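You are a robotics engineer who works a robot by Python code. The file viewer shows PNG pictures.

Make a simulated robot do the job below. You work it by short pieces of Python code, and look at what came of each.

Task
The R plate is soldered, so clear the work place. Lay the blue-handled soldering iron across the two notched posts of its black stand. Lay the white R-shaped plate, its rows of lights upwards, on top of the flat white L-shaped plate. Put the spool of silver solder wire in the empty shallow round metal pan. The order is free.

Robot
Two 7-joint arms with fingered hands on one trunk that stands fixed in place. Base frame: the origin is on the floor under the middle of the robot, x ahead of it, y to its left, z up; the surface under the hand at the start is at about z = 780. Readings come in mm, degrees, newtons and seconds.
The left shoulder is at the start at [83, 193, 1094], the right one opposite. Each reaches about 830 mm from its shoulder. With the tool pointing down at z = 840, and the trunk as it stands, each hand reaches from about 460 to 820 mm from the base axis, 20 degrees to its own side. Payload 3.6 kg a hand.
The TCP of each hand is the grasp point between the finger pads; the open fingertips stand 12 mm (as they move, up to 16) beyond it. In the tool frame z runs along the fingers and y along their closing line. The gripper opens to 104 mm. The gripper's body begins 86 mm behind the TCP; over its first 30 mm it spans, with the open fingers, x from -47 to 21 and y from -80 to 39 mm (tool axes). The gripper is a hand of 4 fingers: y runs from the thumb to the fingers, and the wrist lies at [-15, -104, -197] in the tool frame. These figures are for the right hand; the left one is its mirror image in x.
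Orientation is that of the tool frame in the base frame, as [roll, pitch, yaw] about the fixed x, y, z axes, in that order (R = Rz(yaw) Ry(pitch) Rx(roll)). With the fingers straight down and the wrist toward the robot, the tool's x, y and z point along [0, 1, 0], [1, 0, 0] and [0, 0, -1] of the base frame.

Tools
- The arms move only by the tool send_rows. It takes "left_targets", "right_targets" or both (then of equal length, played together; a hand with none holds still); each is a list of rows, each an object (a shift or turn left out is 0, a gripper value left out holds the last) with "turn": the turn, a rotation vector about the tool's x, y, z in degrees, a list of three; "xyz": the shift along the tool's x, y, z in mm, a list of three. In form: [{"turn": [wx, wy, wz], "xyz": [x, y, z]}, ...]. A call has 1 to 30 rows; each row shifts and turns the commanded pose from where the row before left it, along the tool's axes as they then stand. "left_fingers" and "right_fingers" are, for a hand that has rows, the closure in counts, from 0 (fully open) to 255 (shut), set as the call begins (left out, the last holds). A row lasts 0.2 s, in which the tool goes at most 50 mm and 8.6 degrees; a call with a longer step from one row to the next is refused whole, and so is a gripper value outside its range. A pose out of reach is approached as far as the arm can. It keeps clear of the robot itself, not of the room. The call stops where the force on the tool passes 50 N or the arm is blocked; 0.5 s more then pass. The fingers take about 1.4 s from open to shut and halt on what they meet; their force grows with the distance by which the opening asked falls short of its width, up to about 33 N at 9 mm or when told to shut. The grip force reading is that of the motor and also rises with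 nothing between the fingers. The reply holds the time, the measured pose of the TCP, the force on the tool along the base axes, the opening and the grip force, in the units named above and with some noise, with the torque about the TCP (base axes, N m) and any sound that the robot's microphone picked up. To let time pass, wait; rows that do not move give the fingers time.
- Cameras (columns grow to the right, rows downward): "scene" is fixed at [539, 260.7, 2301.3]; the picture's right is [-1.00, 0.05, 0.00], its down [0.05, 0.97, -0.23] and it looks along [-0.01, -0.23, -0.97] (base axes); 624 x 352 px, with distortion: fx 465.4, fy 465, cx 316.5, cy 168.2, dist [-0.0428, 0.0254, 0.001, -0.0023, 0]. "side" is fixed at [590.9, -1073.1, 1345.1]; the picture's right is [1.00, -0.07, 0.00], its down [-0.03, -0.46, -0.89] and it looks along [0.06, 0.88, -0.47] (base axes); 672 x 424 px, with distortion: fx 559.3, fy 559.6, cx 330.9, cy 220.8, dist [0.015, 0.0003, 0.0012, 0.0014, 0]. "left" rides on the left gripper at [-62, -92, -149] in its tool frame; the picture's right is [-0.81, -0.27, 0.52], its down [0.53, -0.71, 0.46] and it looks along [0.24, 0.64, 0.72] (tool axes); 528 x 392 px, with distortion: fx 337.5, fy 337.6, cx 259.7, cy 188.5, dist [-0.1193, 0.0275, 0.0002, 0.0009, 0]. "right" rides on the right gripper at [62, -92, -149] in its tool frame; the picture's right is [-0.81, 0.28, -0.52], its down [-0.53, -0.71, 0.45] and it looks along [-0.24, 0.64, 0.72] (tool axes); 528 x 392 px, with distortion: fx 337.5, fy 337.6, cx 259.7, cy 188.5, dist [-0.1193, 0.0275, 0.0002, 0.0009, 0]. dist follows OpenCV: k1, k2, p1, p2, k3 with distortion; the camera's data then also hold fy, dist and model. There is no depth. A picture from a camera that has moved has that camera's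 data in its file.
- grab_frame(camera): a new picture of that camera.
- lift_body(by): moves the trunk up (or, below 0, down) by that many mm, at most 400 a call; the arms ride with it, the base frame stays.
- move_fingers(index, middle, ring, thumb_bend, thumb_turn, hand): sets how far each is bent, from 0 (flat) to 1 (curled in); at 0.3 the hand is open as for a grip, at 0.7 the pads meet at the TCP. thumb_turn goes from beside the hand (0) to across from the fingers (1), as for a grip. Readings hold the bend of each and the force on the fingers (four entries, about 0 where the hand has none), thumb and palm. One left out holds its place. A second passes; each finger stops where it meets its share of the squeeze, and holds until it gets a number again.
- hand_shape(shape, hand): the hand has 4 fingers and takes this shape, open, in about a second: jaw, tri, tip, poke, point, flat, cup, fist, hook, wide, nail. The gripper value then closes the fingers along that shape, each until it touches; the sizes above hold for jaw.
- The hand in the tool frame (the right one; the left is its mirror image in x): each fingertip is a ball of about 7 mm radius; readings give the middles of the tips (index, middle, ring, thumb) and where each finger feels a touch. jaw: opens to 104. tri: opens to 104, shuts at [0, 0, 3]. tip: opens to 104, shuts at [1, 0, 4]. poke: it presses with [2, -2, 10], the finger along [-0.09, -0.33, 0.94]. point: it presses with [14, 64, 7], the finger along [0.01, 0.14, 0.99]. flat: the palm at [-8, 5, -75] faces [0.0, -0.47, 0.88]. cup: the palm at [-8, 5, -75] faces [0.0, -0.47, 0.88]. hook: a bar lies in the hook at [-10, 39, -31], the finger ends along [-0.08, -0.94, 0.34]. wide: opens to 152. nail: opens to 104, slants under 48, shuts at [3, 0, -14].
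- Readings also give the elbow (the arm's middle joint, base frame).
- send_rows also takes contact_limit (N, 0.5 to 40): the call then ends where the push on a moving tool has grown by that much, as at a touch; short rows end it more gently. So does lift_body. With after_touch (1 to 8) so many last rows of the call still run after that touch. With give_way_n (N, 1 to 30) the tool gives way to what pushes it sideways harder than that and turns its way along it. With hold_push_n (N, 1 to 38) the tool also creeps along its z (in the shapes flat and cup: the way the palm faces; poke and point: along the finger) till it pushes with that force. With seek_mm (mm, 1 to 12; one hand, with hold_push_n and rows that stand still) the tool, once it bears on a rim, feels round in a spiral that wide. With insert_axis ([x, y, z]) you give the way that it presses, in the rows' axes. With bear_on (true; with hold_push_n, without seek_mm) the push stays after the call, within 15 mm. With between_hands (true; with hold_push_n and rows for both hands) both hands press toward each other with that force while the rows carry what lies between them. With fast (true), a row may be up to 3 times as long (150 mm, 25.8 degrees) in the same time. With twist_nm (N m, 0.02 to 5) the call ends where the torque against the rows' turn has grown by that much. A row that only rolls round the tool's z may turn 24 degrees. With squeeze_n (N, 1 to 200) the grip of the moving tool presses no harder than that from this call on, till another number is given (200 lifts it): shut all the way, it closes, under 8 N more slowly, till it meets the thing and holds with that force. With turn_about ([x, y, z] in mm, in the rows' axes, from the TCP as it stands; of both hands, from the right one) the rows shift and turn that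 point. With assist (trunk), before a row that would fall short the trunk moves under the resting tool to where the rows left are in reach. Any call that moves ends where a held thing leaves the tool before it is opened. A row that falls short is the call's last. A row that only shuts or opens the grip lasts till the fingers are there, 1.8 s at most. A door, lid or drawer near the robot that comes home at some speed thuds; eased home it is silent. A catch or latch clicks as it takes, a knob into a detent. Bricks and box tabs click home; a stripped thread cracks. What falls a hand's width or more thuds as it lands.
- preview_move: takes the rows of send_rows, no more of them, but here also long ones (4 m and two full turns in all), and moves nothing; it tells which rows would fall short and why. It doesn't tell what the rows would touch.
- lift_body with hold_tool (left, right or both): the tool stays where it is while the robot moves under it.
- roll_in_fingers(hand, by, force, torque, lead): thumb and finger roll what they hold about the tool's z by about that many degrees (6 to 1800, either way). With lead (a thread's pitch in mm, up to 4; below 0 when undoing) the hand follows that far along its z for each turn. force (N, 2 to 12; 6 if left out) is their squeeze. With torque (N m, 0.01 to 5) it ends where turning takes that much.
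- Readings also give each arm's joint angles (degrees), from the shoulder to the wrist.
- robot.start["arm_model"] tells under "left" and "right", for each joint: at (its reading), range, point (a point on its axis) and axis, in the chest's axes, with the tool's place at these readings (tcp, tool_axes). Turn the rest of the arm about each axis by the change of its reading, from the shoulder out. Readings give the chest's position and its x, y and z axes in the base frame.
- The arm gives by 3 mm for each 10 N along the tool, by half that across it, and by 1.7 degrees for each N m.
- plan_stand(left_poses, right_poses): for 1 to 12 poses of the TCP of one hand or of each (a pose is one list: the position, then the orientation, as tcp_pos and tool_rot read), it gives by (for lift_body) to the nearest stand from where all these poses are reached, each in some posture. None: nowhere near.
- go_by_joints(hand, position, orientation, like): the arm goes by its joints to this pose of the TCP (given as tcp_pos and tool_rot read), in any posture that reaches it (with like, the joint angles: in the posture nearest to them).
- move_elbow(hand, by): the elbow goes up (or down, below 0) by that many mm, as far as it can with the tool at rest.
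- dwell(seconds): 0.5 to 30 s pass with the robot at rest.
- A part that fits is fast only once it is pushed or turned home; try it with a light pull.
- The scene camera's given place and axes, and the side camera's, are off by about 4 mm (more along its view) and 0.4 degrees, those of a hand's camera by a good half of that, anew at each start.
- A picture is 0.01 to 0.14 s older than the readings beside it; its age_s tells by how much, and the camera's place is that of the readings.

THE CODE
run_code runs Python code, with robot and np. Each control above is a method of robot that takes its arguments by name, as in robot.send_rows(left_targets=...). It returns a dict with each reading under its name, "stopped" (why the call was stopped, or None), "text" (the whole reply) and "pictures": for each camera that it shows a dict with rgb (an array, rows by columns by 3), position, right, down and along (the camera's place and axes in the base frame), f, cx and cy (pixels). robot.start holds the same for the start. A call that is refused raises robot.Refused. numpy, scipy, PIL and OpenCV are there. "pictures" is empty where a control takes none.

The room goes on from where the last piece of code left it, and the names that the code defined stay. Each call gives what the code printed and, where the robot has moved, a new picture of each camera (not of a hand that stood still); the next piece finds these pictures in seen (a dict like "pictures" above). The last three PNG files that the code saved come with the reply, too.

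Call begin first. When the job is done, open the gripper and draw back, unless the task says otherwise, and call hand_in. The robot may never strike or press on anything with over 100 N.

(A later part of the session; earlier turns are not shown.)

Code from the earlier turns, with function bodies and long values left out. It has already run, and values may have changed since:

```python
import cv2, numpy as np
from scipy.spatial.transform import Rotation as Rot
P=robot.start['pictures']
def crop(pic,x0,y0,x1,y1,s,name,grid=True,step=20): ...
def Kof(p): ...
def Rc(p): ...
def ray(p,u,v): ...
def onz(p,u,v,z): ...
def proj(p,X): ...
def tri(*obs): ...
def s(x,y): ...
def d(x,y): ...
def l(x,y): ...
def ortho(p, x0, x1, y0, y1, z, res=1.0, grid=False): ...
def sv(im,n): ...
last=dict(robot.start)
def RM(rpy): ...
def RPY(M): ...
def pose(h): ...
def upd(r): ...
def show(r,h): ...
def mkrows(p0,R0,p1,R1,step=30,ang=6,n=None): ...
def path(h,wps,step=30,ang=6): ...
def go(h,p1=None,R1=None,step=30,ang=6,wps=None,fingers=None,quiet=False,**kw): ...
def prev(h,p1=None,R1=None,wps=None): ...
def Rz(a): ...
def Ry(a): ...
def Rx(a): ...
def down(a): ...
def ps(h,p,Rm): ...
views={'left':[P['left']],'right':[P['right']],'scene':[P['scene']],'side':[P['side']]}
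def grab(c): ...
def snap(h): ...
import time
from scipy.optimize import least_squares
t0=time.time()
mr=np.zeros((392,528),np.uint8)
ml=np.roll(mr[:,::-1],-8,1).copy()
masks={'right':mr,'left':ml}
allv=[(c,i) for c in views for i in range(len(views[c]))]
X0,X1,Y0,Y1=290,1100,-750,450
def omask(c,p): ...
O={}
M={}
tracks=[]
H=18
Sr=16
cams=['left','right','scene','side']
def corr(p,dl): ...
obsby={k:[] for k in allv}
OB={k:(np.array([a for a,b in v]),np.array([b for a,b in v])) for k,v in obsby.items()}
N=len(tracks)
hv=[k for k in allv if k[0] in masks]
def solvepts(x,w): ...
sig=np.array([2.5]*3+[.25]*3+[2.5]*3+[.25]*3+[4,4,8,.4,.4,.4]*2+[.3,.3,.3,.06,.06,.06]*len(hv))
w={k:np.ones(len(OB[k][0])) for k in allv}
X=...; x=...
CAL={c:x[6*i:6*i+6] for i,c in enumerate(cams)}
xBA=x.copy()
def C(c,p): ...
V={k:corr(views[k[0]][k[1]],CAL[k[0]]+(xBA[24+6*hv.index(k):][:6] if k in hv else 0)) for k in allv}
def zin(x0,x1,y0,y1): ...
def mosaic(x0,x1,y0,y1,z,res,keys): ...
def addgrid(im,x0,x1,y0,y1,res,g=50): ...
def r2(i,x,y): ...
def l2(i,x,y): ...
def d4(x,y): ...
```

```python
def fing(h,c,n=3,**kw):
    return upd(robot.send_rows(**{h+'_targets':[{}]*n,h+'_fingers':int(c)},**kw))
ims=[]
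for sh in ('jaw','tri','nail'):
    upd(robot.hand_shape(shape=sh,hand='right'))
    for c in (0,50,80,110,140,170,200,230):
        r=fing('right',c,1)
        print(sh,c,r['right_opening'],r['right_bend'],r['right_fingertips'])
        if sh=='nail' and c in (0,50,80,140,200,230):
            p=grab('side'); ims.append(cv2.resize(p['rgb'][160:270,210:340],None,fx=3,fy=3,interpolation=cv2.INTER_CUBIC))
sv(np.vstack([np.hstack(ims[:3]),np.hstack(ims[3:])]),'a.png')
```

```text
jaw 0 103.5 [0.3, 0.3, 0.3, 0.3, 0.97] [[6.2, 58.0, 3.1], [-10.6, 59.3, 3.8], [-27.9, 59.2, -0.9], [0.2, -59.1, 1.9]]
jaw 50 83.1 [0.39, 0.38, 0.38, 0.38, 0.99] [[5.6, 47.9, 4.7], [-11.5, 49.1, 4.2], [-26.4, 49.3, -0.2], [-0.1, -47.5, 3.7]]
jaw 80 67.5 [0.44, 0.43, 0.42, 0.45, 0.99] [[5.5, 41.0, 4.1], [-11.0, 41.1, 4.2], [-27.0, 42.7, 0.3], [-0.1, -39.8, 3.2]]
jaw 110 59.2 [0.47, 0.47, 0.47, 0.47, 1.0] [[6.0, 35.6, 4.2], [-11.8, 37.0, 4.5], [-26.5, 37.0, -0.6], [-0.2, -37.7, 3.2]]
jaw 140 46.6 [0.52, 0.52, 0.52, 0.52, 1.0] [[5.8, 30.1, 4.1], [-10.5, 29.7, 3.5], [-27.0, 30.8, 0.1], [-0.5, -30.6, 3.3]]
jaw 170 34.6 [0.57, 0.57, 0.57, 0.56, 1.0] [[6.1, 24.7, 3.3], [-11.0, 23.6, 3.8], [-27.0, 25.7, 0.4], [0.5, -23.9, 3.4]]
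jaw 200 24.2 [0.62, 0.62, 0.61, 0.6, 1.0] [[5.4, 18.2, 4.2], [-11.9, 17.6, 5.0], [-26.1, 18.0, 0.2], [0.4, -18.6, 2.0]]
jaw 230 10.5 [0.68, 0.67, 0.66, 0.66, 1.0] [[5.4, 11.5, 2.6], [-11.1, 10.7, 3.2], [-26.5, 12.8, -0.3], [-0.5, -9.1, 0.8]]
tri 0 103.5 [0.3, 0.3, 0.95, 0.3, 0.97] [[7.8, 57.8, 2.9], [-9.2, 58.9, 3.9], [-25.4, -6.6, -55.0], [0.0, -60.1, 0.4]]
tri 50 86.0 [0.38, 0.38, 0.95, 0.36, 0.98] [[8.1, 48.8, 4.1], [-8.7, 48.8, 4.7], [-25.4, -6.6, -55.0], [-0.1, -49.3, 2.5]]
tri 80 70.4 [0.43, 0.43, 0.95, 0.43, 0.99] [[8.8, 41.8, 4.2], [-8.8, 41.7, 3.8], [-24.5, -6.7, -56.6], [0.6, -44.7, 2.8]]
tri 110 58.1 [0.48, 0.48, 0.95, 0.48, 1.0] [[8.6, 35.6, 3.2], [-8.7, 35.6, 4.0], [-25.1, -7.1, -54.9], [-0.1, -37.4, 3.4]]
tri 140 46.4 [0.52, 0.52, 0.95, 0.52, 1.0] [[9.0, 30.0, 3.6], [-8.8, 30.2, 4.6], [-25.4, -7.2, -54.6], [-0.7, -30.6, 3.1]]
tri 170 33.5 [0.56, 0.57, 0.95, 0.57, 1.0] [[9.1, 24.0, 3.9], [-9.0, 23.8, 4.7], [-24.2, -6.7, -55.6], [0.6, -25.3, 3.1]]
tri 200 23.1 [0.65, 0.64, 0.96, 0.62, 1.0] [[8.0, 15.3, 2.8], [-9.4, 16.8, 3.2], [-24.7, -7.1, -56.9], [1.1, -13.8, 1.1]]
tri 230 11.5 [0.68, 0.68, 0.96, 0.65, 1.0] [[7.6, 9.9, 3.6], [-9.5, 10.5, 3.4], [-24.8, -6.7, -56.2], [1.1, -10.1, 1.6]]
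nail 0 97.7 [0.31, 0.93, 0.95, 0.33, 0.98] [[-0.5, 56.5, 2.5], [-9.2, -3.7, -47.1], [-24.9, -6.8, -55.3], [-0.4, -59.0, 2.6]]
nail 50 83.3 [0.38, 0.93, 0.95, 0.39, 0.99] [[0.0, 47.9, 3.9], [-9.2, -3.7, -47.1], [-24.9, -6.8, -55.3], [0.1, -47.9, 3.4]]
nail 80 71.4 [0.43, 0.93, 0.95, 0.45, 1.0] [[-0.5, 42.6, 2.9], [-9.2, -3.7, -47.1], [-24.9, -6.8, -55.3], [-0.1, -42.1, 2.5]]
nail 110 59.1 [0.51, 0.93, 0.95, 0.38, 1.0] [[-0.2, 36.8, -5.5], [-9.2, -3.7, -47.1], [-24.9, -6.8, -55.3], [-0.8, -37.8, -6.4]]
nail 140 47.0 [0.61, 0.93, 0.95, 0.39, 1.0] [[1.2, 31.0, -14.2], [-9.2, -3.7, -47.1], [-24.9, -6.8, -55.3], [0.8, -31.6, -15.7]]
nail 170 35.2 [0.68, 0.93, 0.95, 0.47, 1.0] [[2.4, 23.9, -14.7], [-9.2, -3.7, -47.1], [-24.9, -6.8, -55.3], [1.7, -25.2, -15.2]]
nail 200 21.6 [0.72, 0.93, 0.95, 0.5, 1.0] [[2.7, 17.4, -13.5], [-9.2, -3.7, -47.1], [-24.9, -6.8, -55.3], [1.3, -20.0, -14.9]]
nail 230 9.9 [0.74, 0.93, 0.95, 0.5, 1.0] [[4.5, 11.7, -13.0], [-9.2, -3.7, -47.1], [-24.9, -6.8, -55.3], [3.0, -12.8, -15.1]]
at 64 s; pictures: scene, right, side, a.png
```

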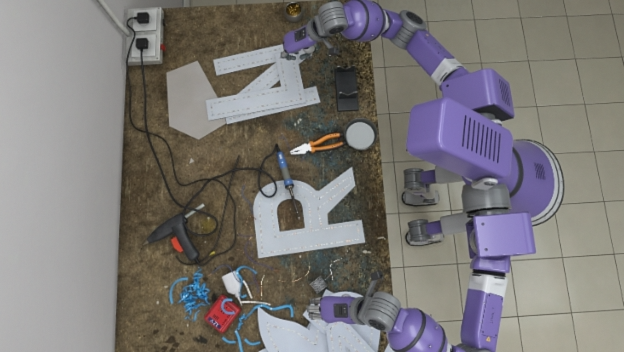

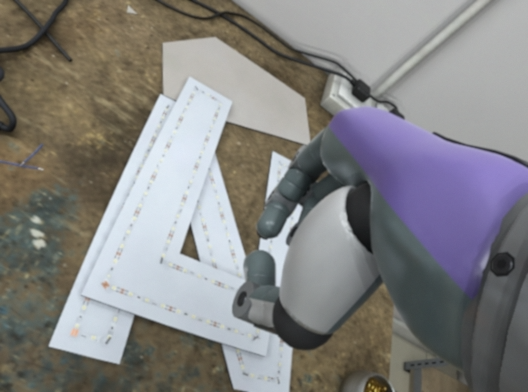

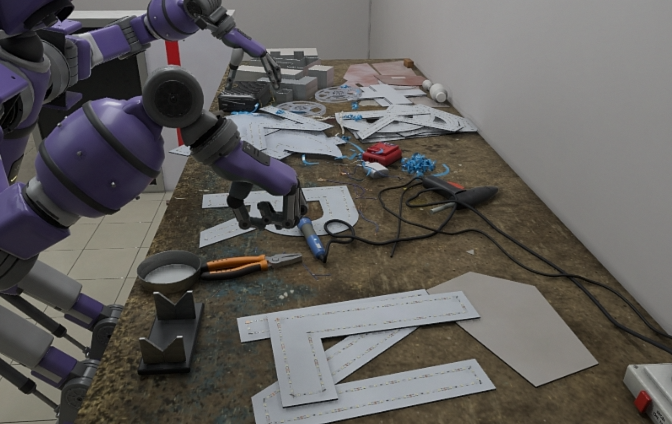

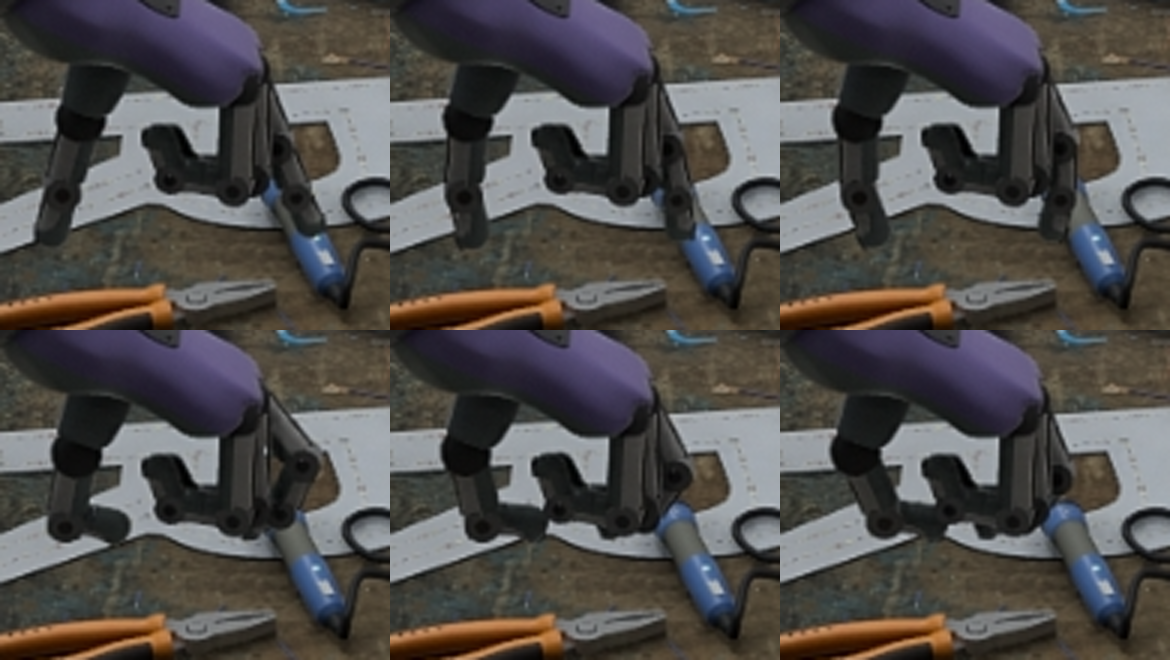

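```python
fing('right',0,1)
upd(robot.hand_shape(shape='tri',hand='right')); fing('right',150,1)
print(last['right_elbow'],last['right_joint angles'])
r=upd(robot.move_elbow(hand='right',by=100)); print(last['right_elbow'],last['right_joint angles']); show(r,'right')
ax=np.array([584-640.9,79.1+157.5,806.3-790.5]); ax/=np.linalg.norm(ax); E0=np.array([640.9,-157.5,790.5])
def frame_x(xa):
    xa=xa/np.linalg.norm(xa); z=np.array([0,0,-1.]); z=z-xa*(z@xa); z/=np.linalg.norm(z); return np.array([xa,np.cross(z,xa),z]).T
Rg=frame_x(ax); Pg=E0+85*ax+np.array([0,0,2.0]); print(Pg,RPY(Rg))
prev('right',wps=[(Pg+[0,0,130],Rg),(Pg,Rg),(Pg+[0,0,100],Rg),([450,-300,900],down(5)),([399.5,-400,900],down(0)),([399.5,-400,830],down(0))])
go('right',wps=[(Pg+[0,0,130],Rg),(Pg+[0,0,60],Rg)]); print(last['right_elbow'],last['right_joint angles'])
p=snap('right'); crop(p,60,100,400,392,3,'a.png')
```

```text
[220.7, -464.3, 1009.5] [83.0, 61.2, -17.5, 96.6, 62.2, -90.6, 14.2]
[185.2, -488.2, 1102.4] [121.4, 75.9, -74.7, 96.6, 78.5, -69.3, 21.5]
t 73.7 stop None | right [561.2, -400.1, 976.5] [-179.8, -0.3, 90.1] F [-0.2, 0.5, -0.5] T [0.02, 0.02, 0.02] open 41.7 grip 0.0 ff [0.0, 0.1, 0.0, 0.0, 0.0, 0.0]
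[621.1 -75.  798. ] [180.   -3.7 103.5]
every row is in reach
right fingertips at the last pose, as now bent (base frame): [[427.0, -392.0, 827.0], [427.0, -409.0, 827.0], [392.0, -425.0, 886.0], [370.0, -400.0, 828.0]]
t 77.1 stop None | right [620.5, -76.0, 858.3] [179.8, -3.7, 103.5] F [0.1, 0.3, 0.4] T [0.0, 0.02, -0.01] open 41.7 grip 0.0 ff [0.1, 0.1, 0.1, 0.0, 0.0, 0.0]
[345.8, -353.1, 1049.5] [111.6, 36.4, -82.2, 94.8, 55.6, -63.7, 51.1]
at 78 s; pictures: scene, right, side, a.png
```

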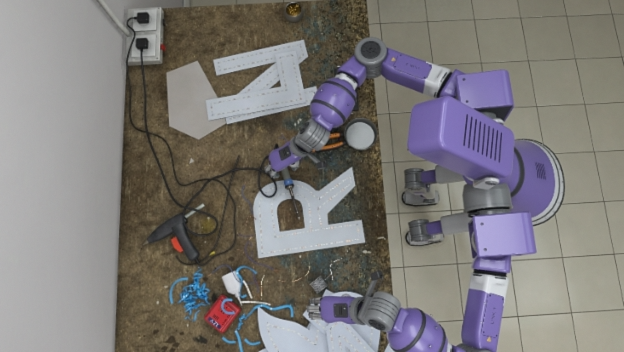

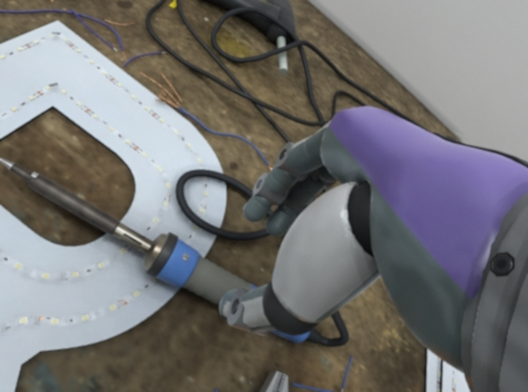

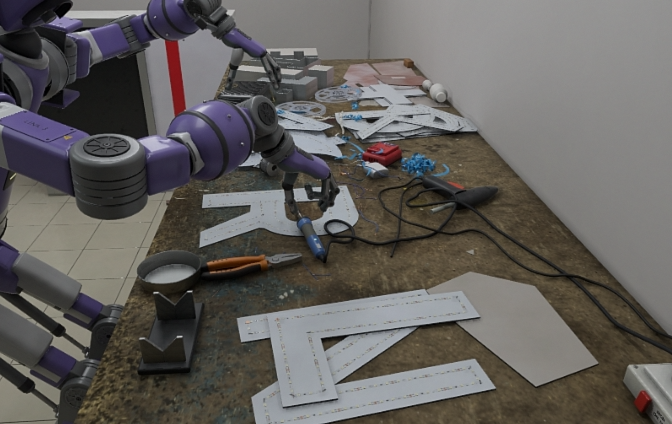

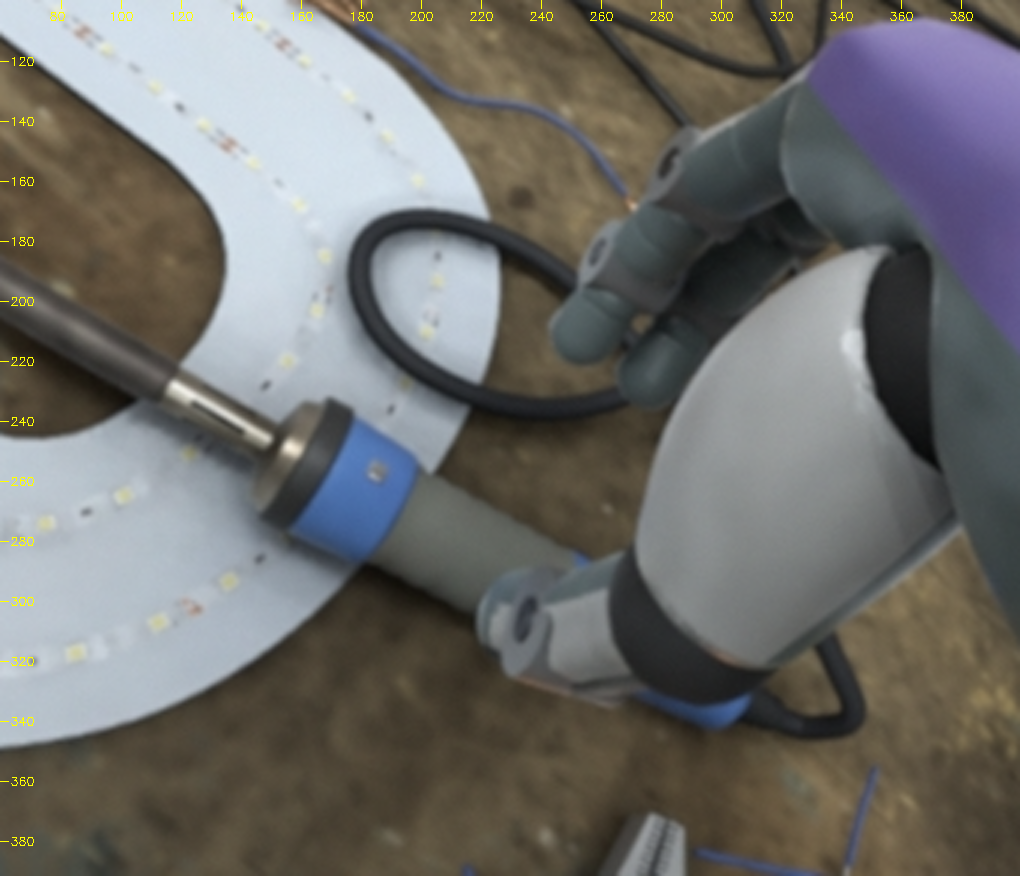

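```python
def tips(h):
    p,Rm=pose(h); return p+np.array(last[h+'_fingertips'])@Rm.T
def over(pic,pts,x0,y0,x1,y1,s,name,lines=()):
    im=crop(pic,x0,y0,x1,y1,s,name)
    f=lambda uv:(int(round((uv[0]-x0+.5)*s)),int(round((uv[1]-y0+.5)*s)))
    if len(pts):
        for uv in proj(pic,pts): cv2.drawMarker(im,f(uv),(255,0,0),cv2.MARKER_CROSS,10,1)
    for ln in lines:
        uv=[f(a) for a in proj(pic,ln)]
        for a,b in zip(uv[:-1],uv[1:]): cv2.line(im,a,b,(0,255,0),1)
    sv(im,name); return im
go('right',Pg+[0,0,25],Rg,step=15)
r=go('right',Pg,Rg,step=5,contact_limit=4)
p=C('right',grab('right'))
over(p,list(tips('right')),0,60,400,392,3,'a.png',[np.array([E0+s_*ax for s_ in range(0,244,9)])])
print(tips('right'),last['right_elbow'])
```

```text
t 78.6 stop None | right [620.4, -73.0, 825.0] [179.8, -3.7, 103.5] F [0.8, -0.3, -0.4] T [0.02, 0.0, -0.03] open 41.7 grip 0.0 ff [0.1, 0.0, 0.0, 0.1, 0.0, 0.1]
t 80.2 stop None | right [621.9, -76.0, 795.4] [-179.6, -3.4, 103.4] F [-0.7, 0.7, -0.2] T [0.01, -0.01, -0.01] open 41.7 grip 0.0 ff [0.2, 0.0, 0.1, 0.0, 0.1, 0.0]
[[ 647.2  -61.5  791.8]
 [ 651.3  -78.9  790.5]
 [ 622.7 -105.2  848.7]
 [ 593.1  -82.2  792.6]] [345.0, -345.3, 1021.3]
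at 80 s; pictures: scene, right, side, a.png
```

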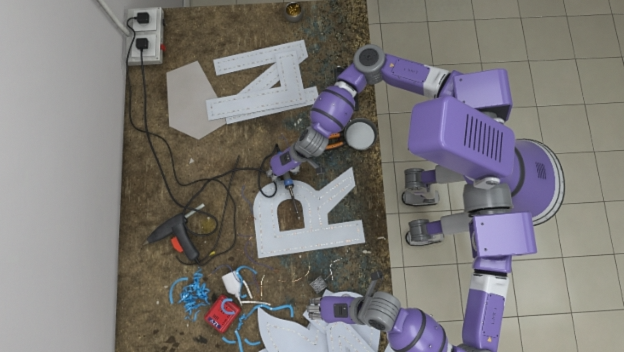

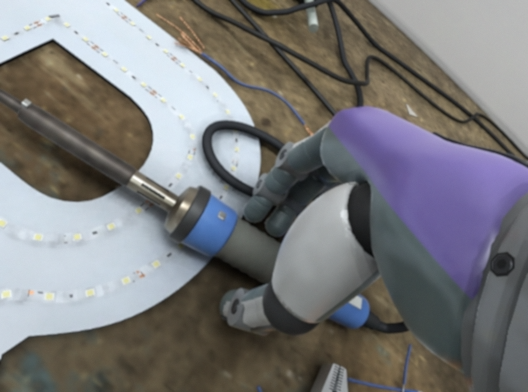

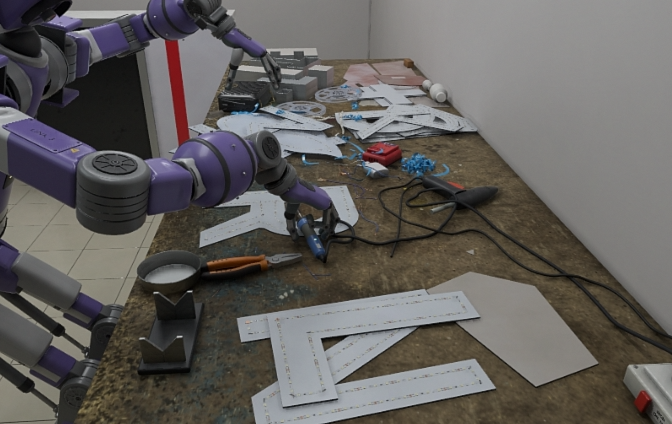

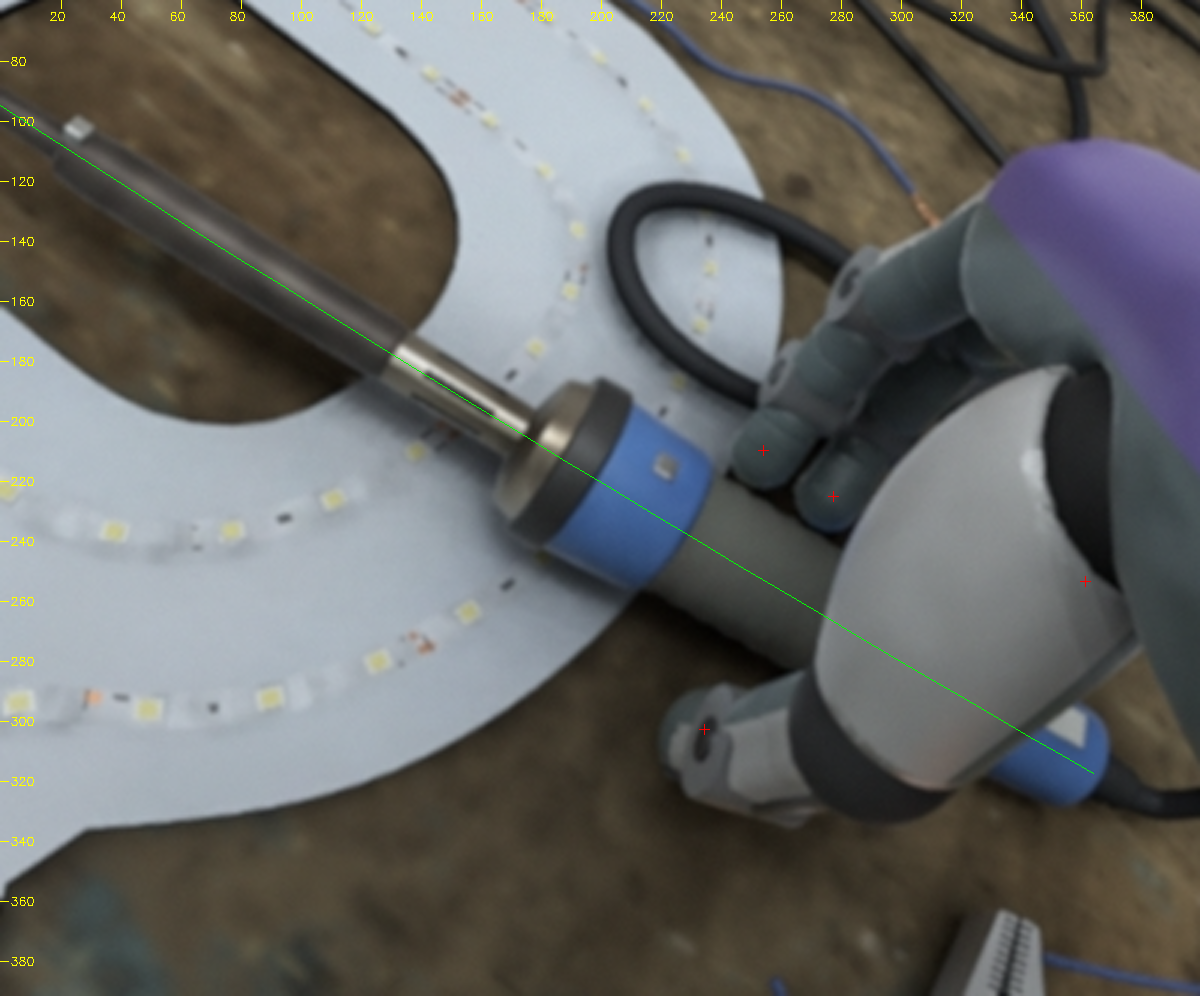

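```python
cmd={h:pose(h) for h in ('left','right')}
def blend(h,w):
    p,Rm=pose(h); pc,Rcm=cmd[h]
    cmd[h]=(pc+w*(p-pc),Rcm@Rot.from_rotvec(w*Rot.from_matrix(Rcm.T@Rm).as_rotvec()).as_matrix())
def path(h,wps,step=30,ang=6):
    p0,R0=cmd[h];rows=[]
    for p1,R1 in wps:
        p1=p0 if p1 is None else np.array(p1,float); R1=R0 if R1 is None else R1
        rows+=mkrows(p0,R0,p1,R1,step,ang);p0,R0=p1,R1
    path.end=(p0,R0)
    return rows
def go(h,p1=None,R1=None,step=30,ang=6,wps=None,fingers=None,quiet=False,w=0.3,**kw):
    rows=path(h,wps if wps is not None else [(p1,R1)],step,ang); end=path.end
    for i in range(0,len(rows),30):
        a={h+'_targets':rows[i:i+30]}
        if fingers is not None: a[h+'_fingers']=fingers
        r=upd(robot.send_rows(**a,**kw))
        if r['stopped']: break
    cmd[h]=end
    if r['stopped'] or np.linalg.norm(pose(h)[0]-end[0])>6: blend(h,1)
    else: blend(h,w)
    if not quiet: show(r,h)
    for ln in r['text'].split('\n'):
        if ':' not in ln or any(a in ln for a in ('sound','hear','short','thud','click')): print('   >>',ln)
    return r
def rel(h,dp,R1=None,**kw): return go(h,cmd[h][0]+np.array(dp,float),R1,**kw)
rel('right',[-0.5,0.5,1.5],step=5)
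r=fing('right',255,6,squeeze_n=18); print(r['text'])
rel('right',[0,0,15],step=4)
p=C('right',grab('right')); crop(p,0,60,400,392,3,'a.png')
print(last['right_fingertips'])
```

```text
t 80.7 stop None | right [621.9, -76.0, 796.3] [-179.6, -3.4, 103.4] F [0.4, -0.1, -0.3] T [0.01, 0.01, -0.01] open 41.7 grip 0.1 ff [0.0, 0.1, 0.0, 0.0, 0.0, 0.1]
time: 82.9
left_tcp_pos: [497.4, 329.1, 997.3]
left_tool_rot: [180.0, 0.2, 89.9]
left_ft_force: [-0.3, 0.0, 0.0]
left_mean force: [-0.1, -0.02, -0.05]
left_ft_torque: [-0.02, 0.01, 0.0]
left_opening: 103.8
left_grip_force: 0.0
left_shape: jaw
left_bend: [0.3, 0.3, 0.3, 0.3, 0.97]
left_finger forces: [0.0, 0.1, 0.0, 0.0, 0.1, 0.0]
left_fingertips: [[-5.5, 57.3, 3.2], [10.7, 59.3, 4.1], [27.3, 60.7, 0.3], [-0.3, -58.8, 2.1]]
left_joint angles: [108.4, 79.2, -55.5, 118.1, 74.9, -79.8, 37.5]
left_elbow: [162.6, 494.8, 1094.4]
right_tcp_pos: [621.9, -76.0, 796.3]
right_tool_rot: [-179.6, -3.4, 103.4]
right_ft_force: [0.2, 0.9, -0.2]
right_mean force: [0.11, -0.12, -0.04]
right_ft_torque: [0.03, 0.02, 0.02]
right_opening: 16.8
right_grip_force: 18.2
right_shape: tri
right_bend: [0.63, 0.64, 1.0, 0.65, 1.0]
right_finger forces: [8.1, 8.7, 0.0, 0.0, 16.7, 0.0]
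right_fingertips: [[7.4, 16.5, 4.4], [-9.4, 15.9, 4.2], [-25.3, -7.2, -62.9], [0.9, -15.3, 3.3]]
right_touch: [[8.5, 13.0, 2.5], [-9.1, 10.6, 1.9], -, [0.5, -9.8, 1.8]]
right_joint angles: [105.6, 34.8, -84.8, 90.8, 50.2, -57.9, 52.0]
right_elbow: [345.0, -345.3, 1021.3]
right joints allow a turn about the tool's z of: [110.0, -90.0]
trunk travel left (down, up): [-330.0, 206.0]
chest position: [65.6, 0.1, 1110.9]
chest axes: [[0.8419, 0.0, -0.5397], [0.0, 1.0, 0.0], [0.5397, 0.0, 0.8419]]
t 84.0 stop None | right [621.9, -75.3, 811.9] [-179.6, -3.4, 103.4] F [0.5, -0.5, -0.8] T [0.0, 0.0, 0.05] open 16.7 grip 18.1 ff [8.0, 9.2, 0.0, 0.1, 16.7, 0.0]
[[7.4, 16.5, 4.4], [-9.4, 15.9, 4.2], [-25.2, -4.4, -66.2], [0.1, -14.7, 2.3]]
at 84 s; pictures: scene, right, side, a.png
```

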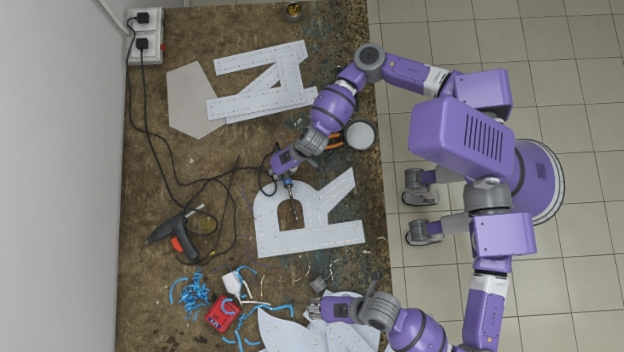

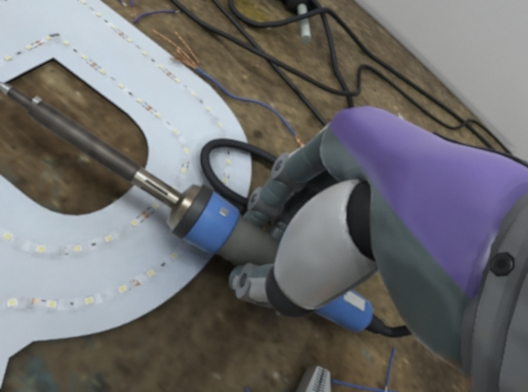

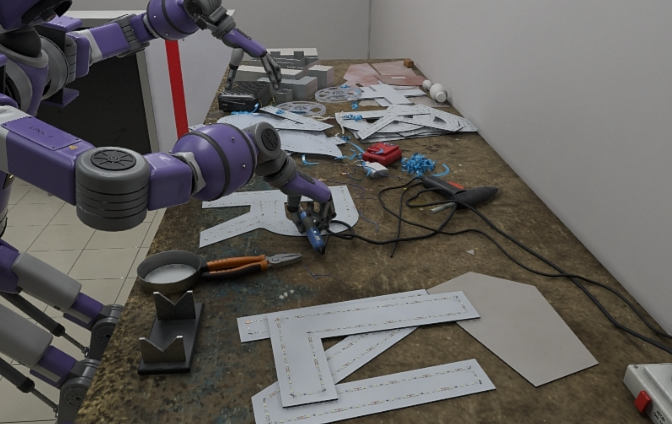

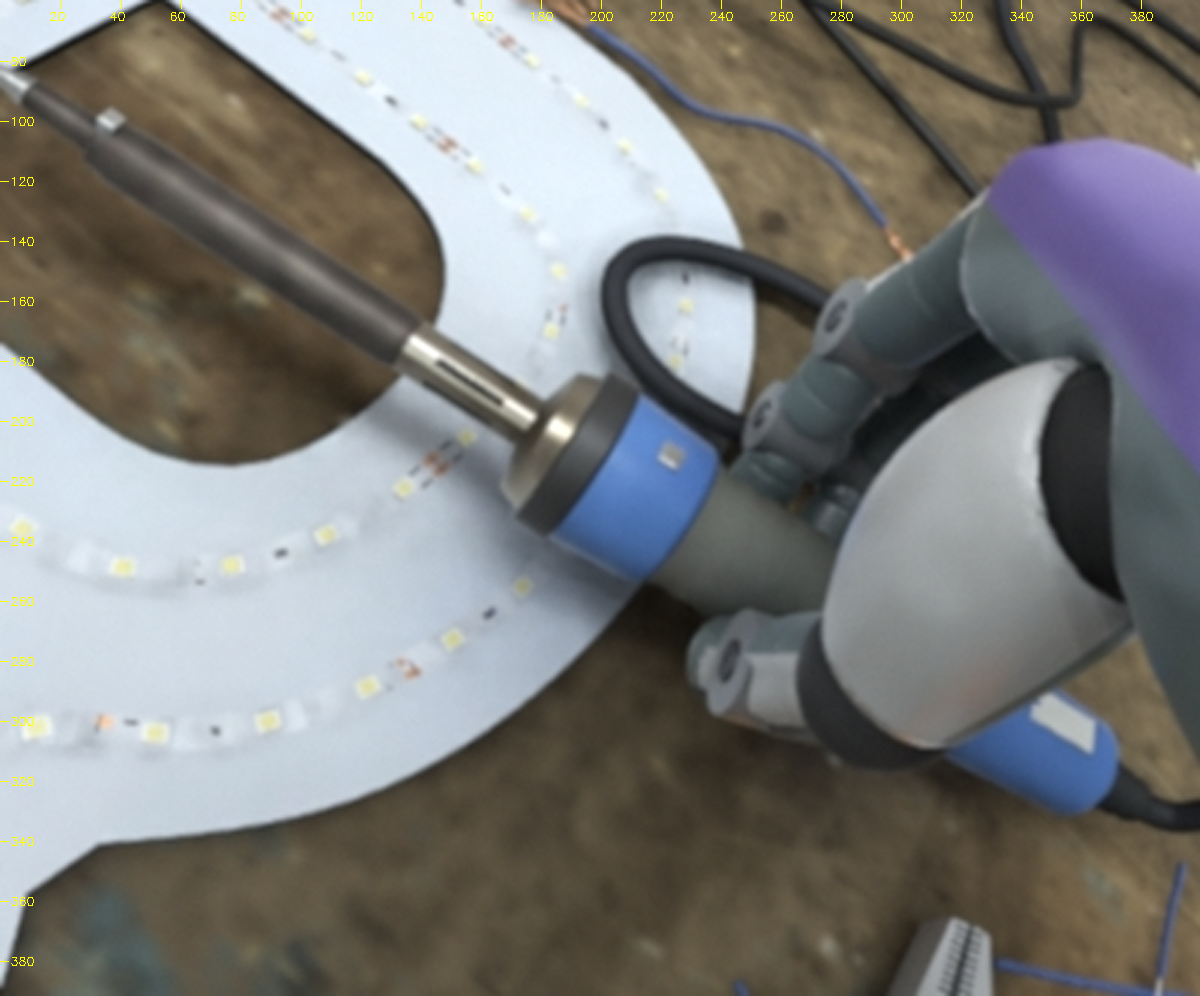

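```python
def look(box=(300,1150,-650,300),z=785,name='a.png',res=1.0):
    p=C('scene',grab('scene')); sv(ortho(p,*box,z,res,True),name); return p
def mean(h,t=1.0):
    r=upd(robot.dwell(seconds=t)); print('mean',r.get(h+'_mean force'),r[h+'_ft_torque'],r[h+'_finger forces'],r[h+'_opening']); return r
rel('right',[0,0,85],step=15); mean('right')
p=grab('side'); crop(p,200,100,560,330,3,'b.png')
go('right',[540,-190,900],Rz(-6)@cmd['right'][1],step=15); mean('right')
look(); p=grab('side'); crop(p,200,100,560,330,3,'c.png')
```

```text
t 85.7 stop None | right [623.6, -77.1, 895.0] [-179.6, -3.4, 103.4] F [0.4, 0.1, -1.7] T [0.01, 0.02, 0.01] open 16.7 grip 17.9 ff [7.6, 9.7, 0.1, 0.0, 16.6, 0.0]
mean [0.16, 0.06, -0.81] [0.01, 0.03, 0.02] [7.1, 10.2, 0.0, 0.0, 16.6, 0.1] 16.7
t 89.2 stop None | right [539.6, -189.6, 901.2] [-179.9, -3.5, 97.3] F [0.4, 0.3, -0.8] T [0.03, 0.03, 0.03] open 16.7 grip 18.5 ff [6.8, 9.6, 0.1, 0.0, 15.4, 0.0]
mean [0.58, 0.18, -1.04] [-0.01, 0.01, 0.04] [7.1, 9.9, 0.0, 0.0, 15.7, 0.0] 16.7
at 90 s; pictures: scene, right, side, b.png, a.png, c.png
```

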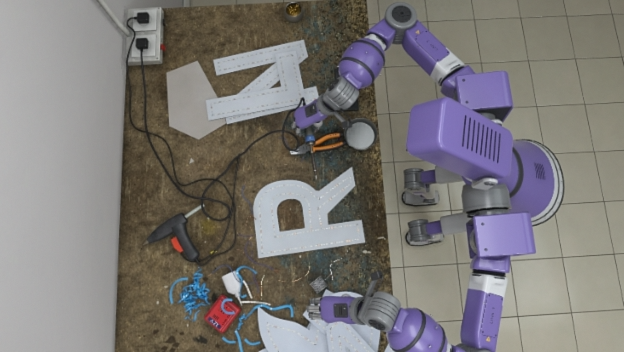

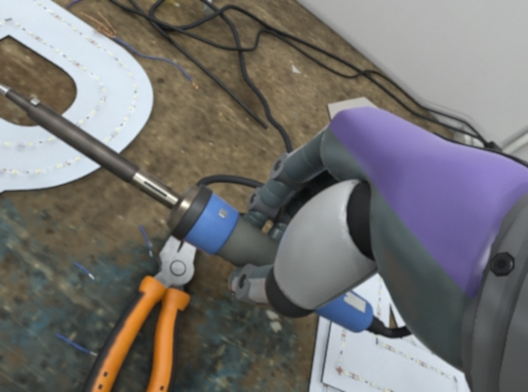

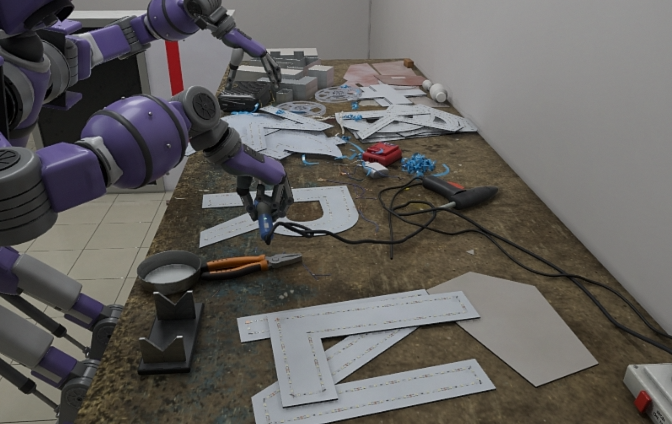

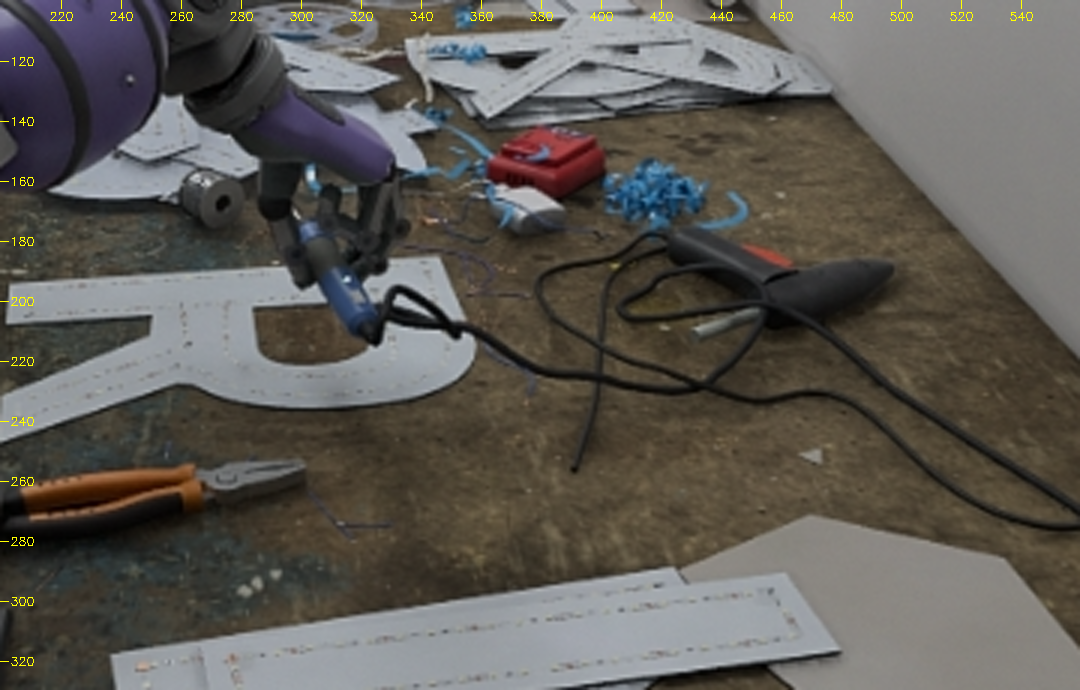

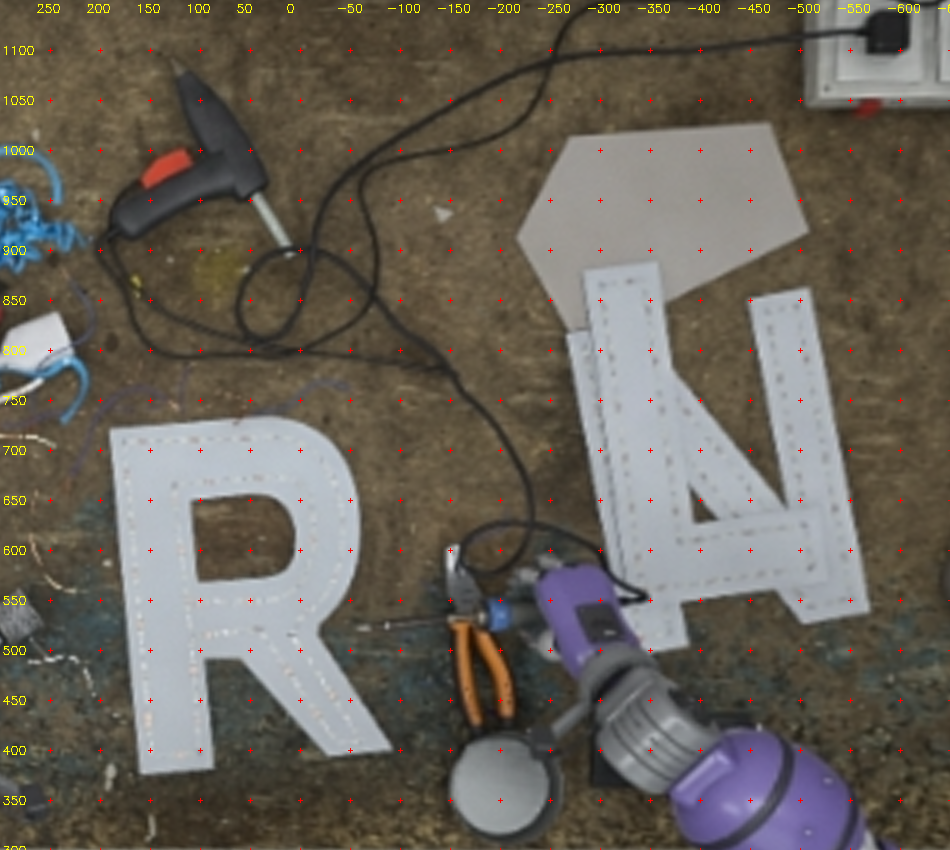

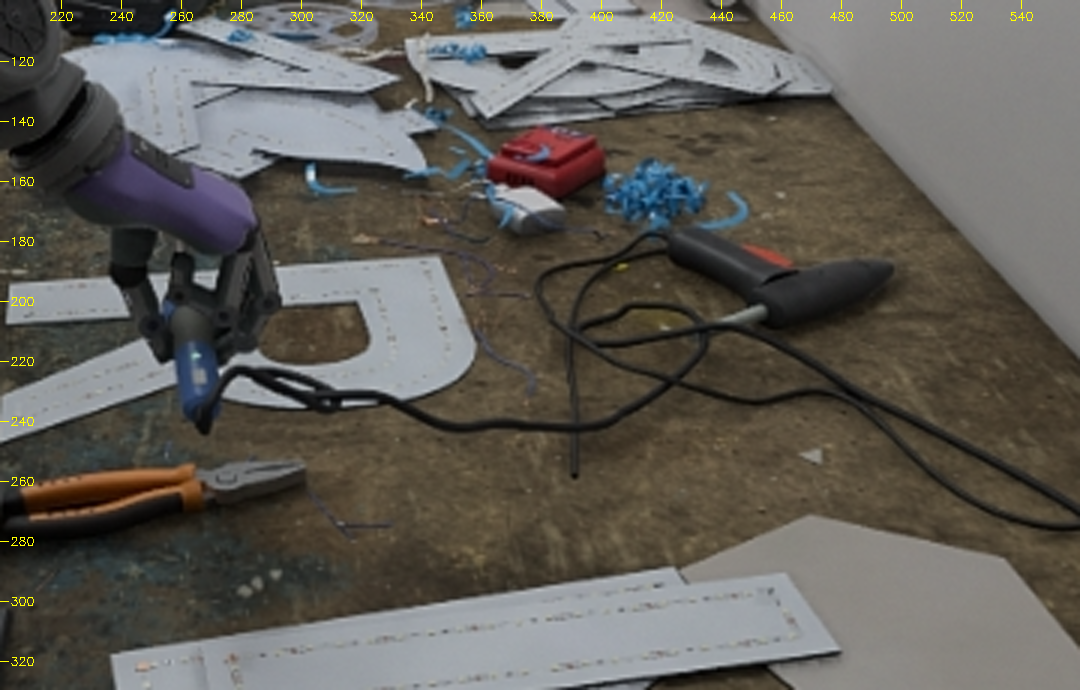

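```python
go('right',[460,-290,900],down(3)@Ry(3.6),step=12); print(RPY(cmd['right'][1])); mean('right')
look(name='a.png')
```

```text
t 92.8 stop None | right [458.7, -290.0, 899.2] [179.9, -3.7, 93.4] F [0.5, 0.8, -1.1] T [0.01, -0.01, 0.01] open 16.7 grip 17.8 ff [6.4, 10.9, 0.1, 0.0, 16.1, 0.0]
[180.   -3.6  93.1]
mean [0.42, 0.41, -0.9] [0.0, 0.02, 0.03] [6.3, 10.9, 0.0, 0.0, 16.2, 0.0] 16.7
at 94 s; pictures: scene, right, side, a.png
```

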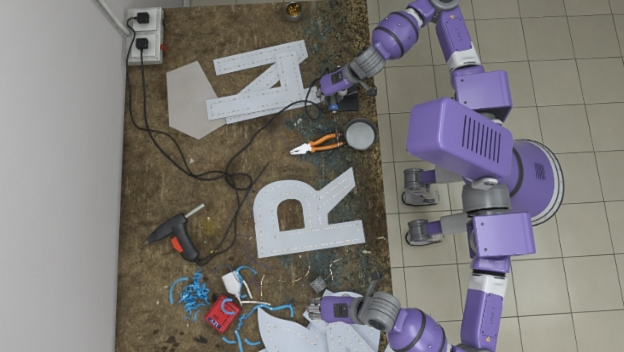

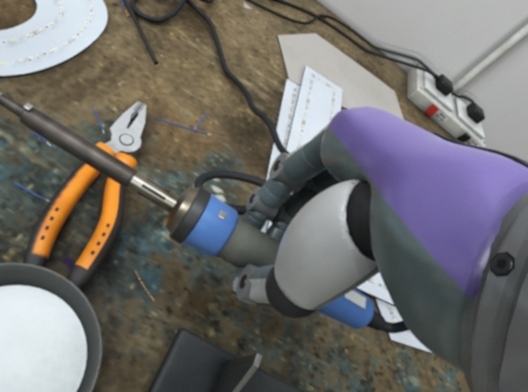

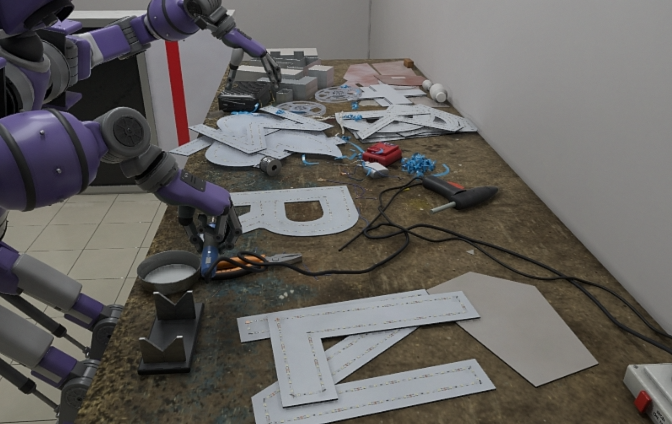

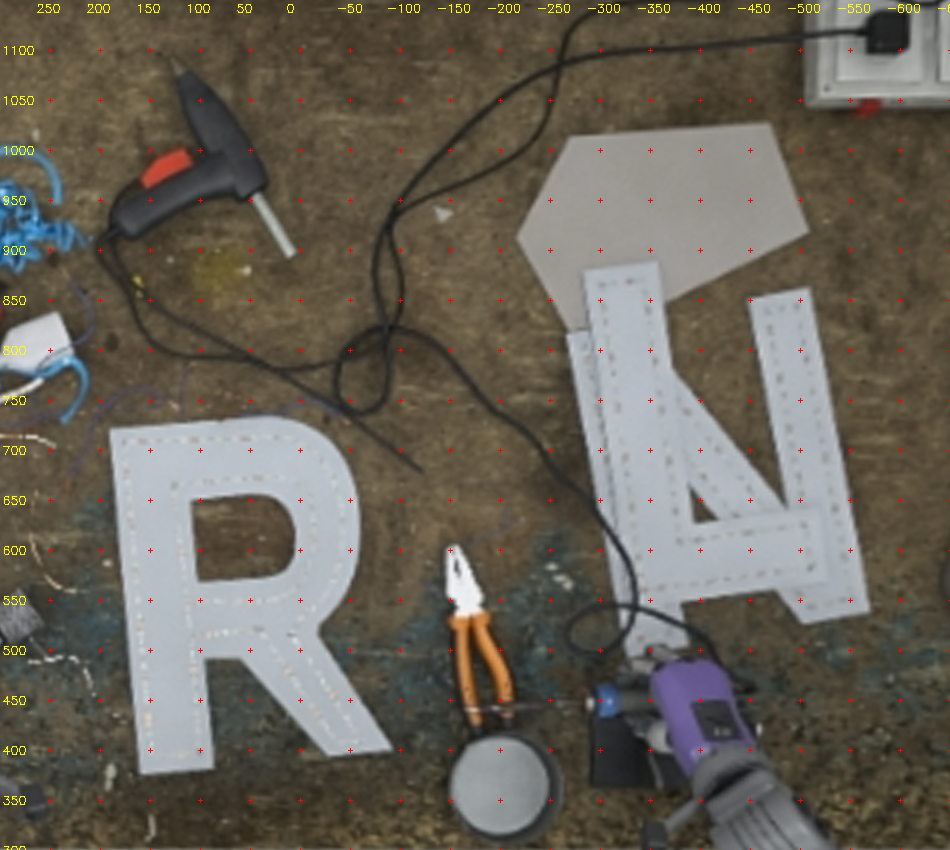

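```python
prev('right',wps=[([560,-200,910],down(10)@Ry(3.6)),([700,-165,900],down(45)@Ry(3.6)),([715,-165,797],down(50)@Ry(3.6))])
go('right',wps=[([560,-200,920],down(10)@Ry(3.6)),([690,-170,900],down(40)@Ry(3.6))],step=15,ang=4); mean('right')
look(name='a.png'); print(last['right_elbow'])
```

```text
every row is in reach
right fingertips at the last pose, as now bent (base frame): [[718.0, -148.0, 794.0], [732.0, -160.0, 793.0], [735.0, -187.0, 861.0], [706.0, -177.0, 794.0]]
t 98.2 stop None | right [690.4, -169.5, 898.2] [179.8, -3.7, 130.0] F [0.1, -0.5, -0.6] T [-0.07, 0.0, -0.03] open 17.3 grip 18.1 ff [8.1, 8.8, 0.0, 0.0, 16.6, 0.0]
mean [-0.09, -0.54, -0.69] [-0.06, 0.0, -0.04] [7.7, 9.1, 0.0, 0.1, 16.6, 0.1] 16.8
[355.6, -348.7, 1064.2]
at 99 s; pictures: scene, right, side, a.png
```

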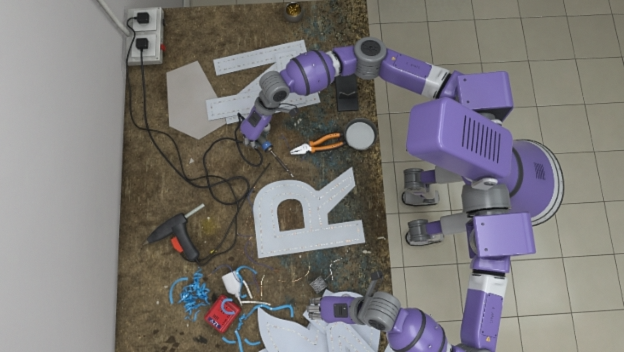

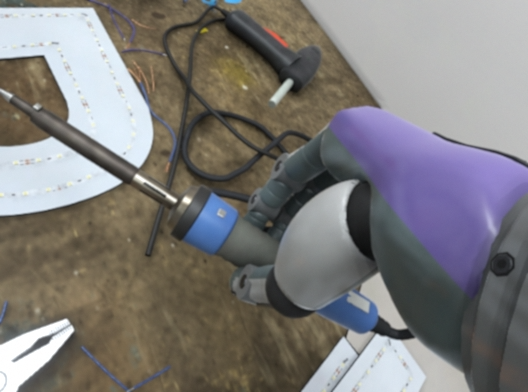

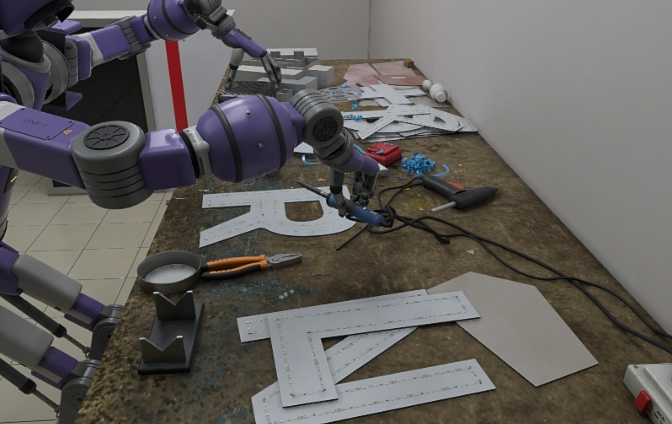

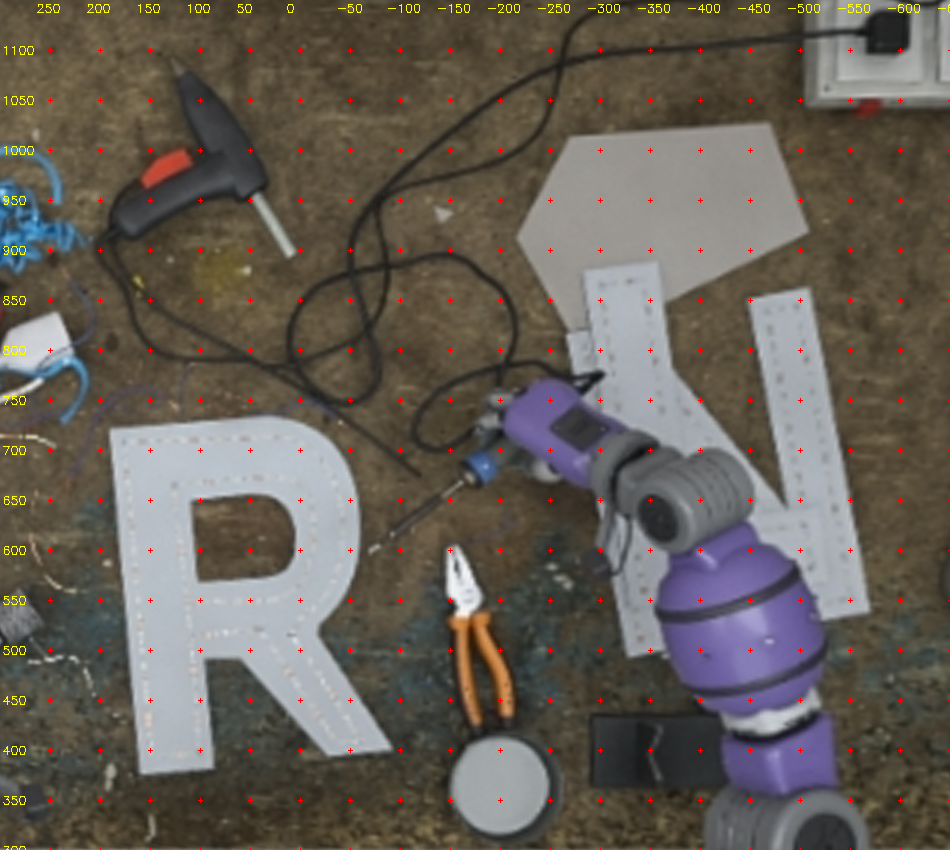

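```python
def l3(i,x,y): return (V['left',i],260+x/3-0.5,60+y/3-0.5)
print('hole',tri(l3(3,185,521),l3(4,258,508),l2(2,821,439)))
print('tail end',tri(l3(3,345,374),l3(4,480,538),l2(2,986,425)))
print('far hole',onz(*d4(617,150),800.5))
def circ(c,n,r,k=48):
    n=np.array(n,float);n/=np.linalg.norm(n);a=np.cross(n,[0.01,0.013,1]);a/=np.linalg.norm(a);b=np.cross(n,a)
    t=np.linspace(0,2*np.pi,k+1)[:,None];return np.array(c)+r*(np.cos(t)*a+np.sin(t)*b)
h0=tri(l3(3,185,521),l3(4,258,508),l2(2,821,439))[0]
def spoolov(h0,ang,Ls,r):
    n=np.array([np.cos(np.radians(ang)),np.sin(np.radians(ang)),0]); ls=[circ(h0,n,r),circ(h0+n*Ls,n,r)]
    ims=[over(V['left',3],[],270,160,390,260,4,'a.png',ls),over(V['left',4],[],310,165,430,265,4,'a.png',ls),over(V['left',2],[],370,150,490,250,4,'a.png',ls)]
    sv(np.hstack(ims),'a.png')
spoolov(h0,-55,34,20.5)
# pan rim fit
pts5=[(100,374),(180,384),(245,430),(273,510),(250,585),(180,645),(100,662),(30,652),(40,384)]
ptsS=[(68,560),(110,505),(230,481),(327,535),(290,583),(150,617),(90,598)]
def f(q):
    out=[]
    for a in pts5: out.append(np.linalg.norm(onz(*r2(5,*a),q[2])[:2]-q[:2])-q[3])
    for a in ptsS: out.append(0.5*(np.linalg.norm(onz(*d4(*a),q[2])[:2]-q[:2])-q[3]))
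    return out
s_=least_squares(f,[362,-200,808,52]); print(s_.x,np.array(f(s_.x))); PAN=s_.x
over(V['right',5],[],0,150,200,350,4,'b.png',[circ(PAN[:3],[0,0,1],PAN[3]),circ([PAN[0],PAN[1],782],[0,0,1],48)]);
```

```text
hole (array([521.8, 299.3, 806.5]), array([1.2, 1.6, 0.3]))
tail end (array([492.5, 251.8, 812. ]), array([0.1, 0.1, 0.1]))
far hole [543.1 273.8 800.5]
[ 364.  -198.9  806.3   57.1] [-1.3 -0.4  0.4  0.3 -0.1 -0.3 -0.5  0.8  0.8 -0.9  1.3 -0.4  0.2  0.5  0.4 -0.8]
at 99 s; pictures: a.png, b.png
```

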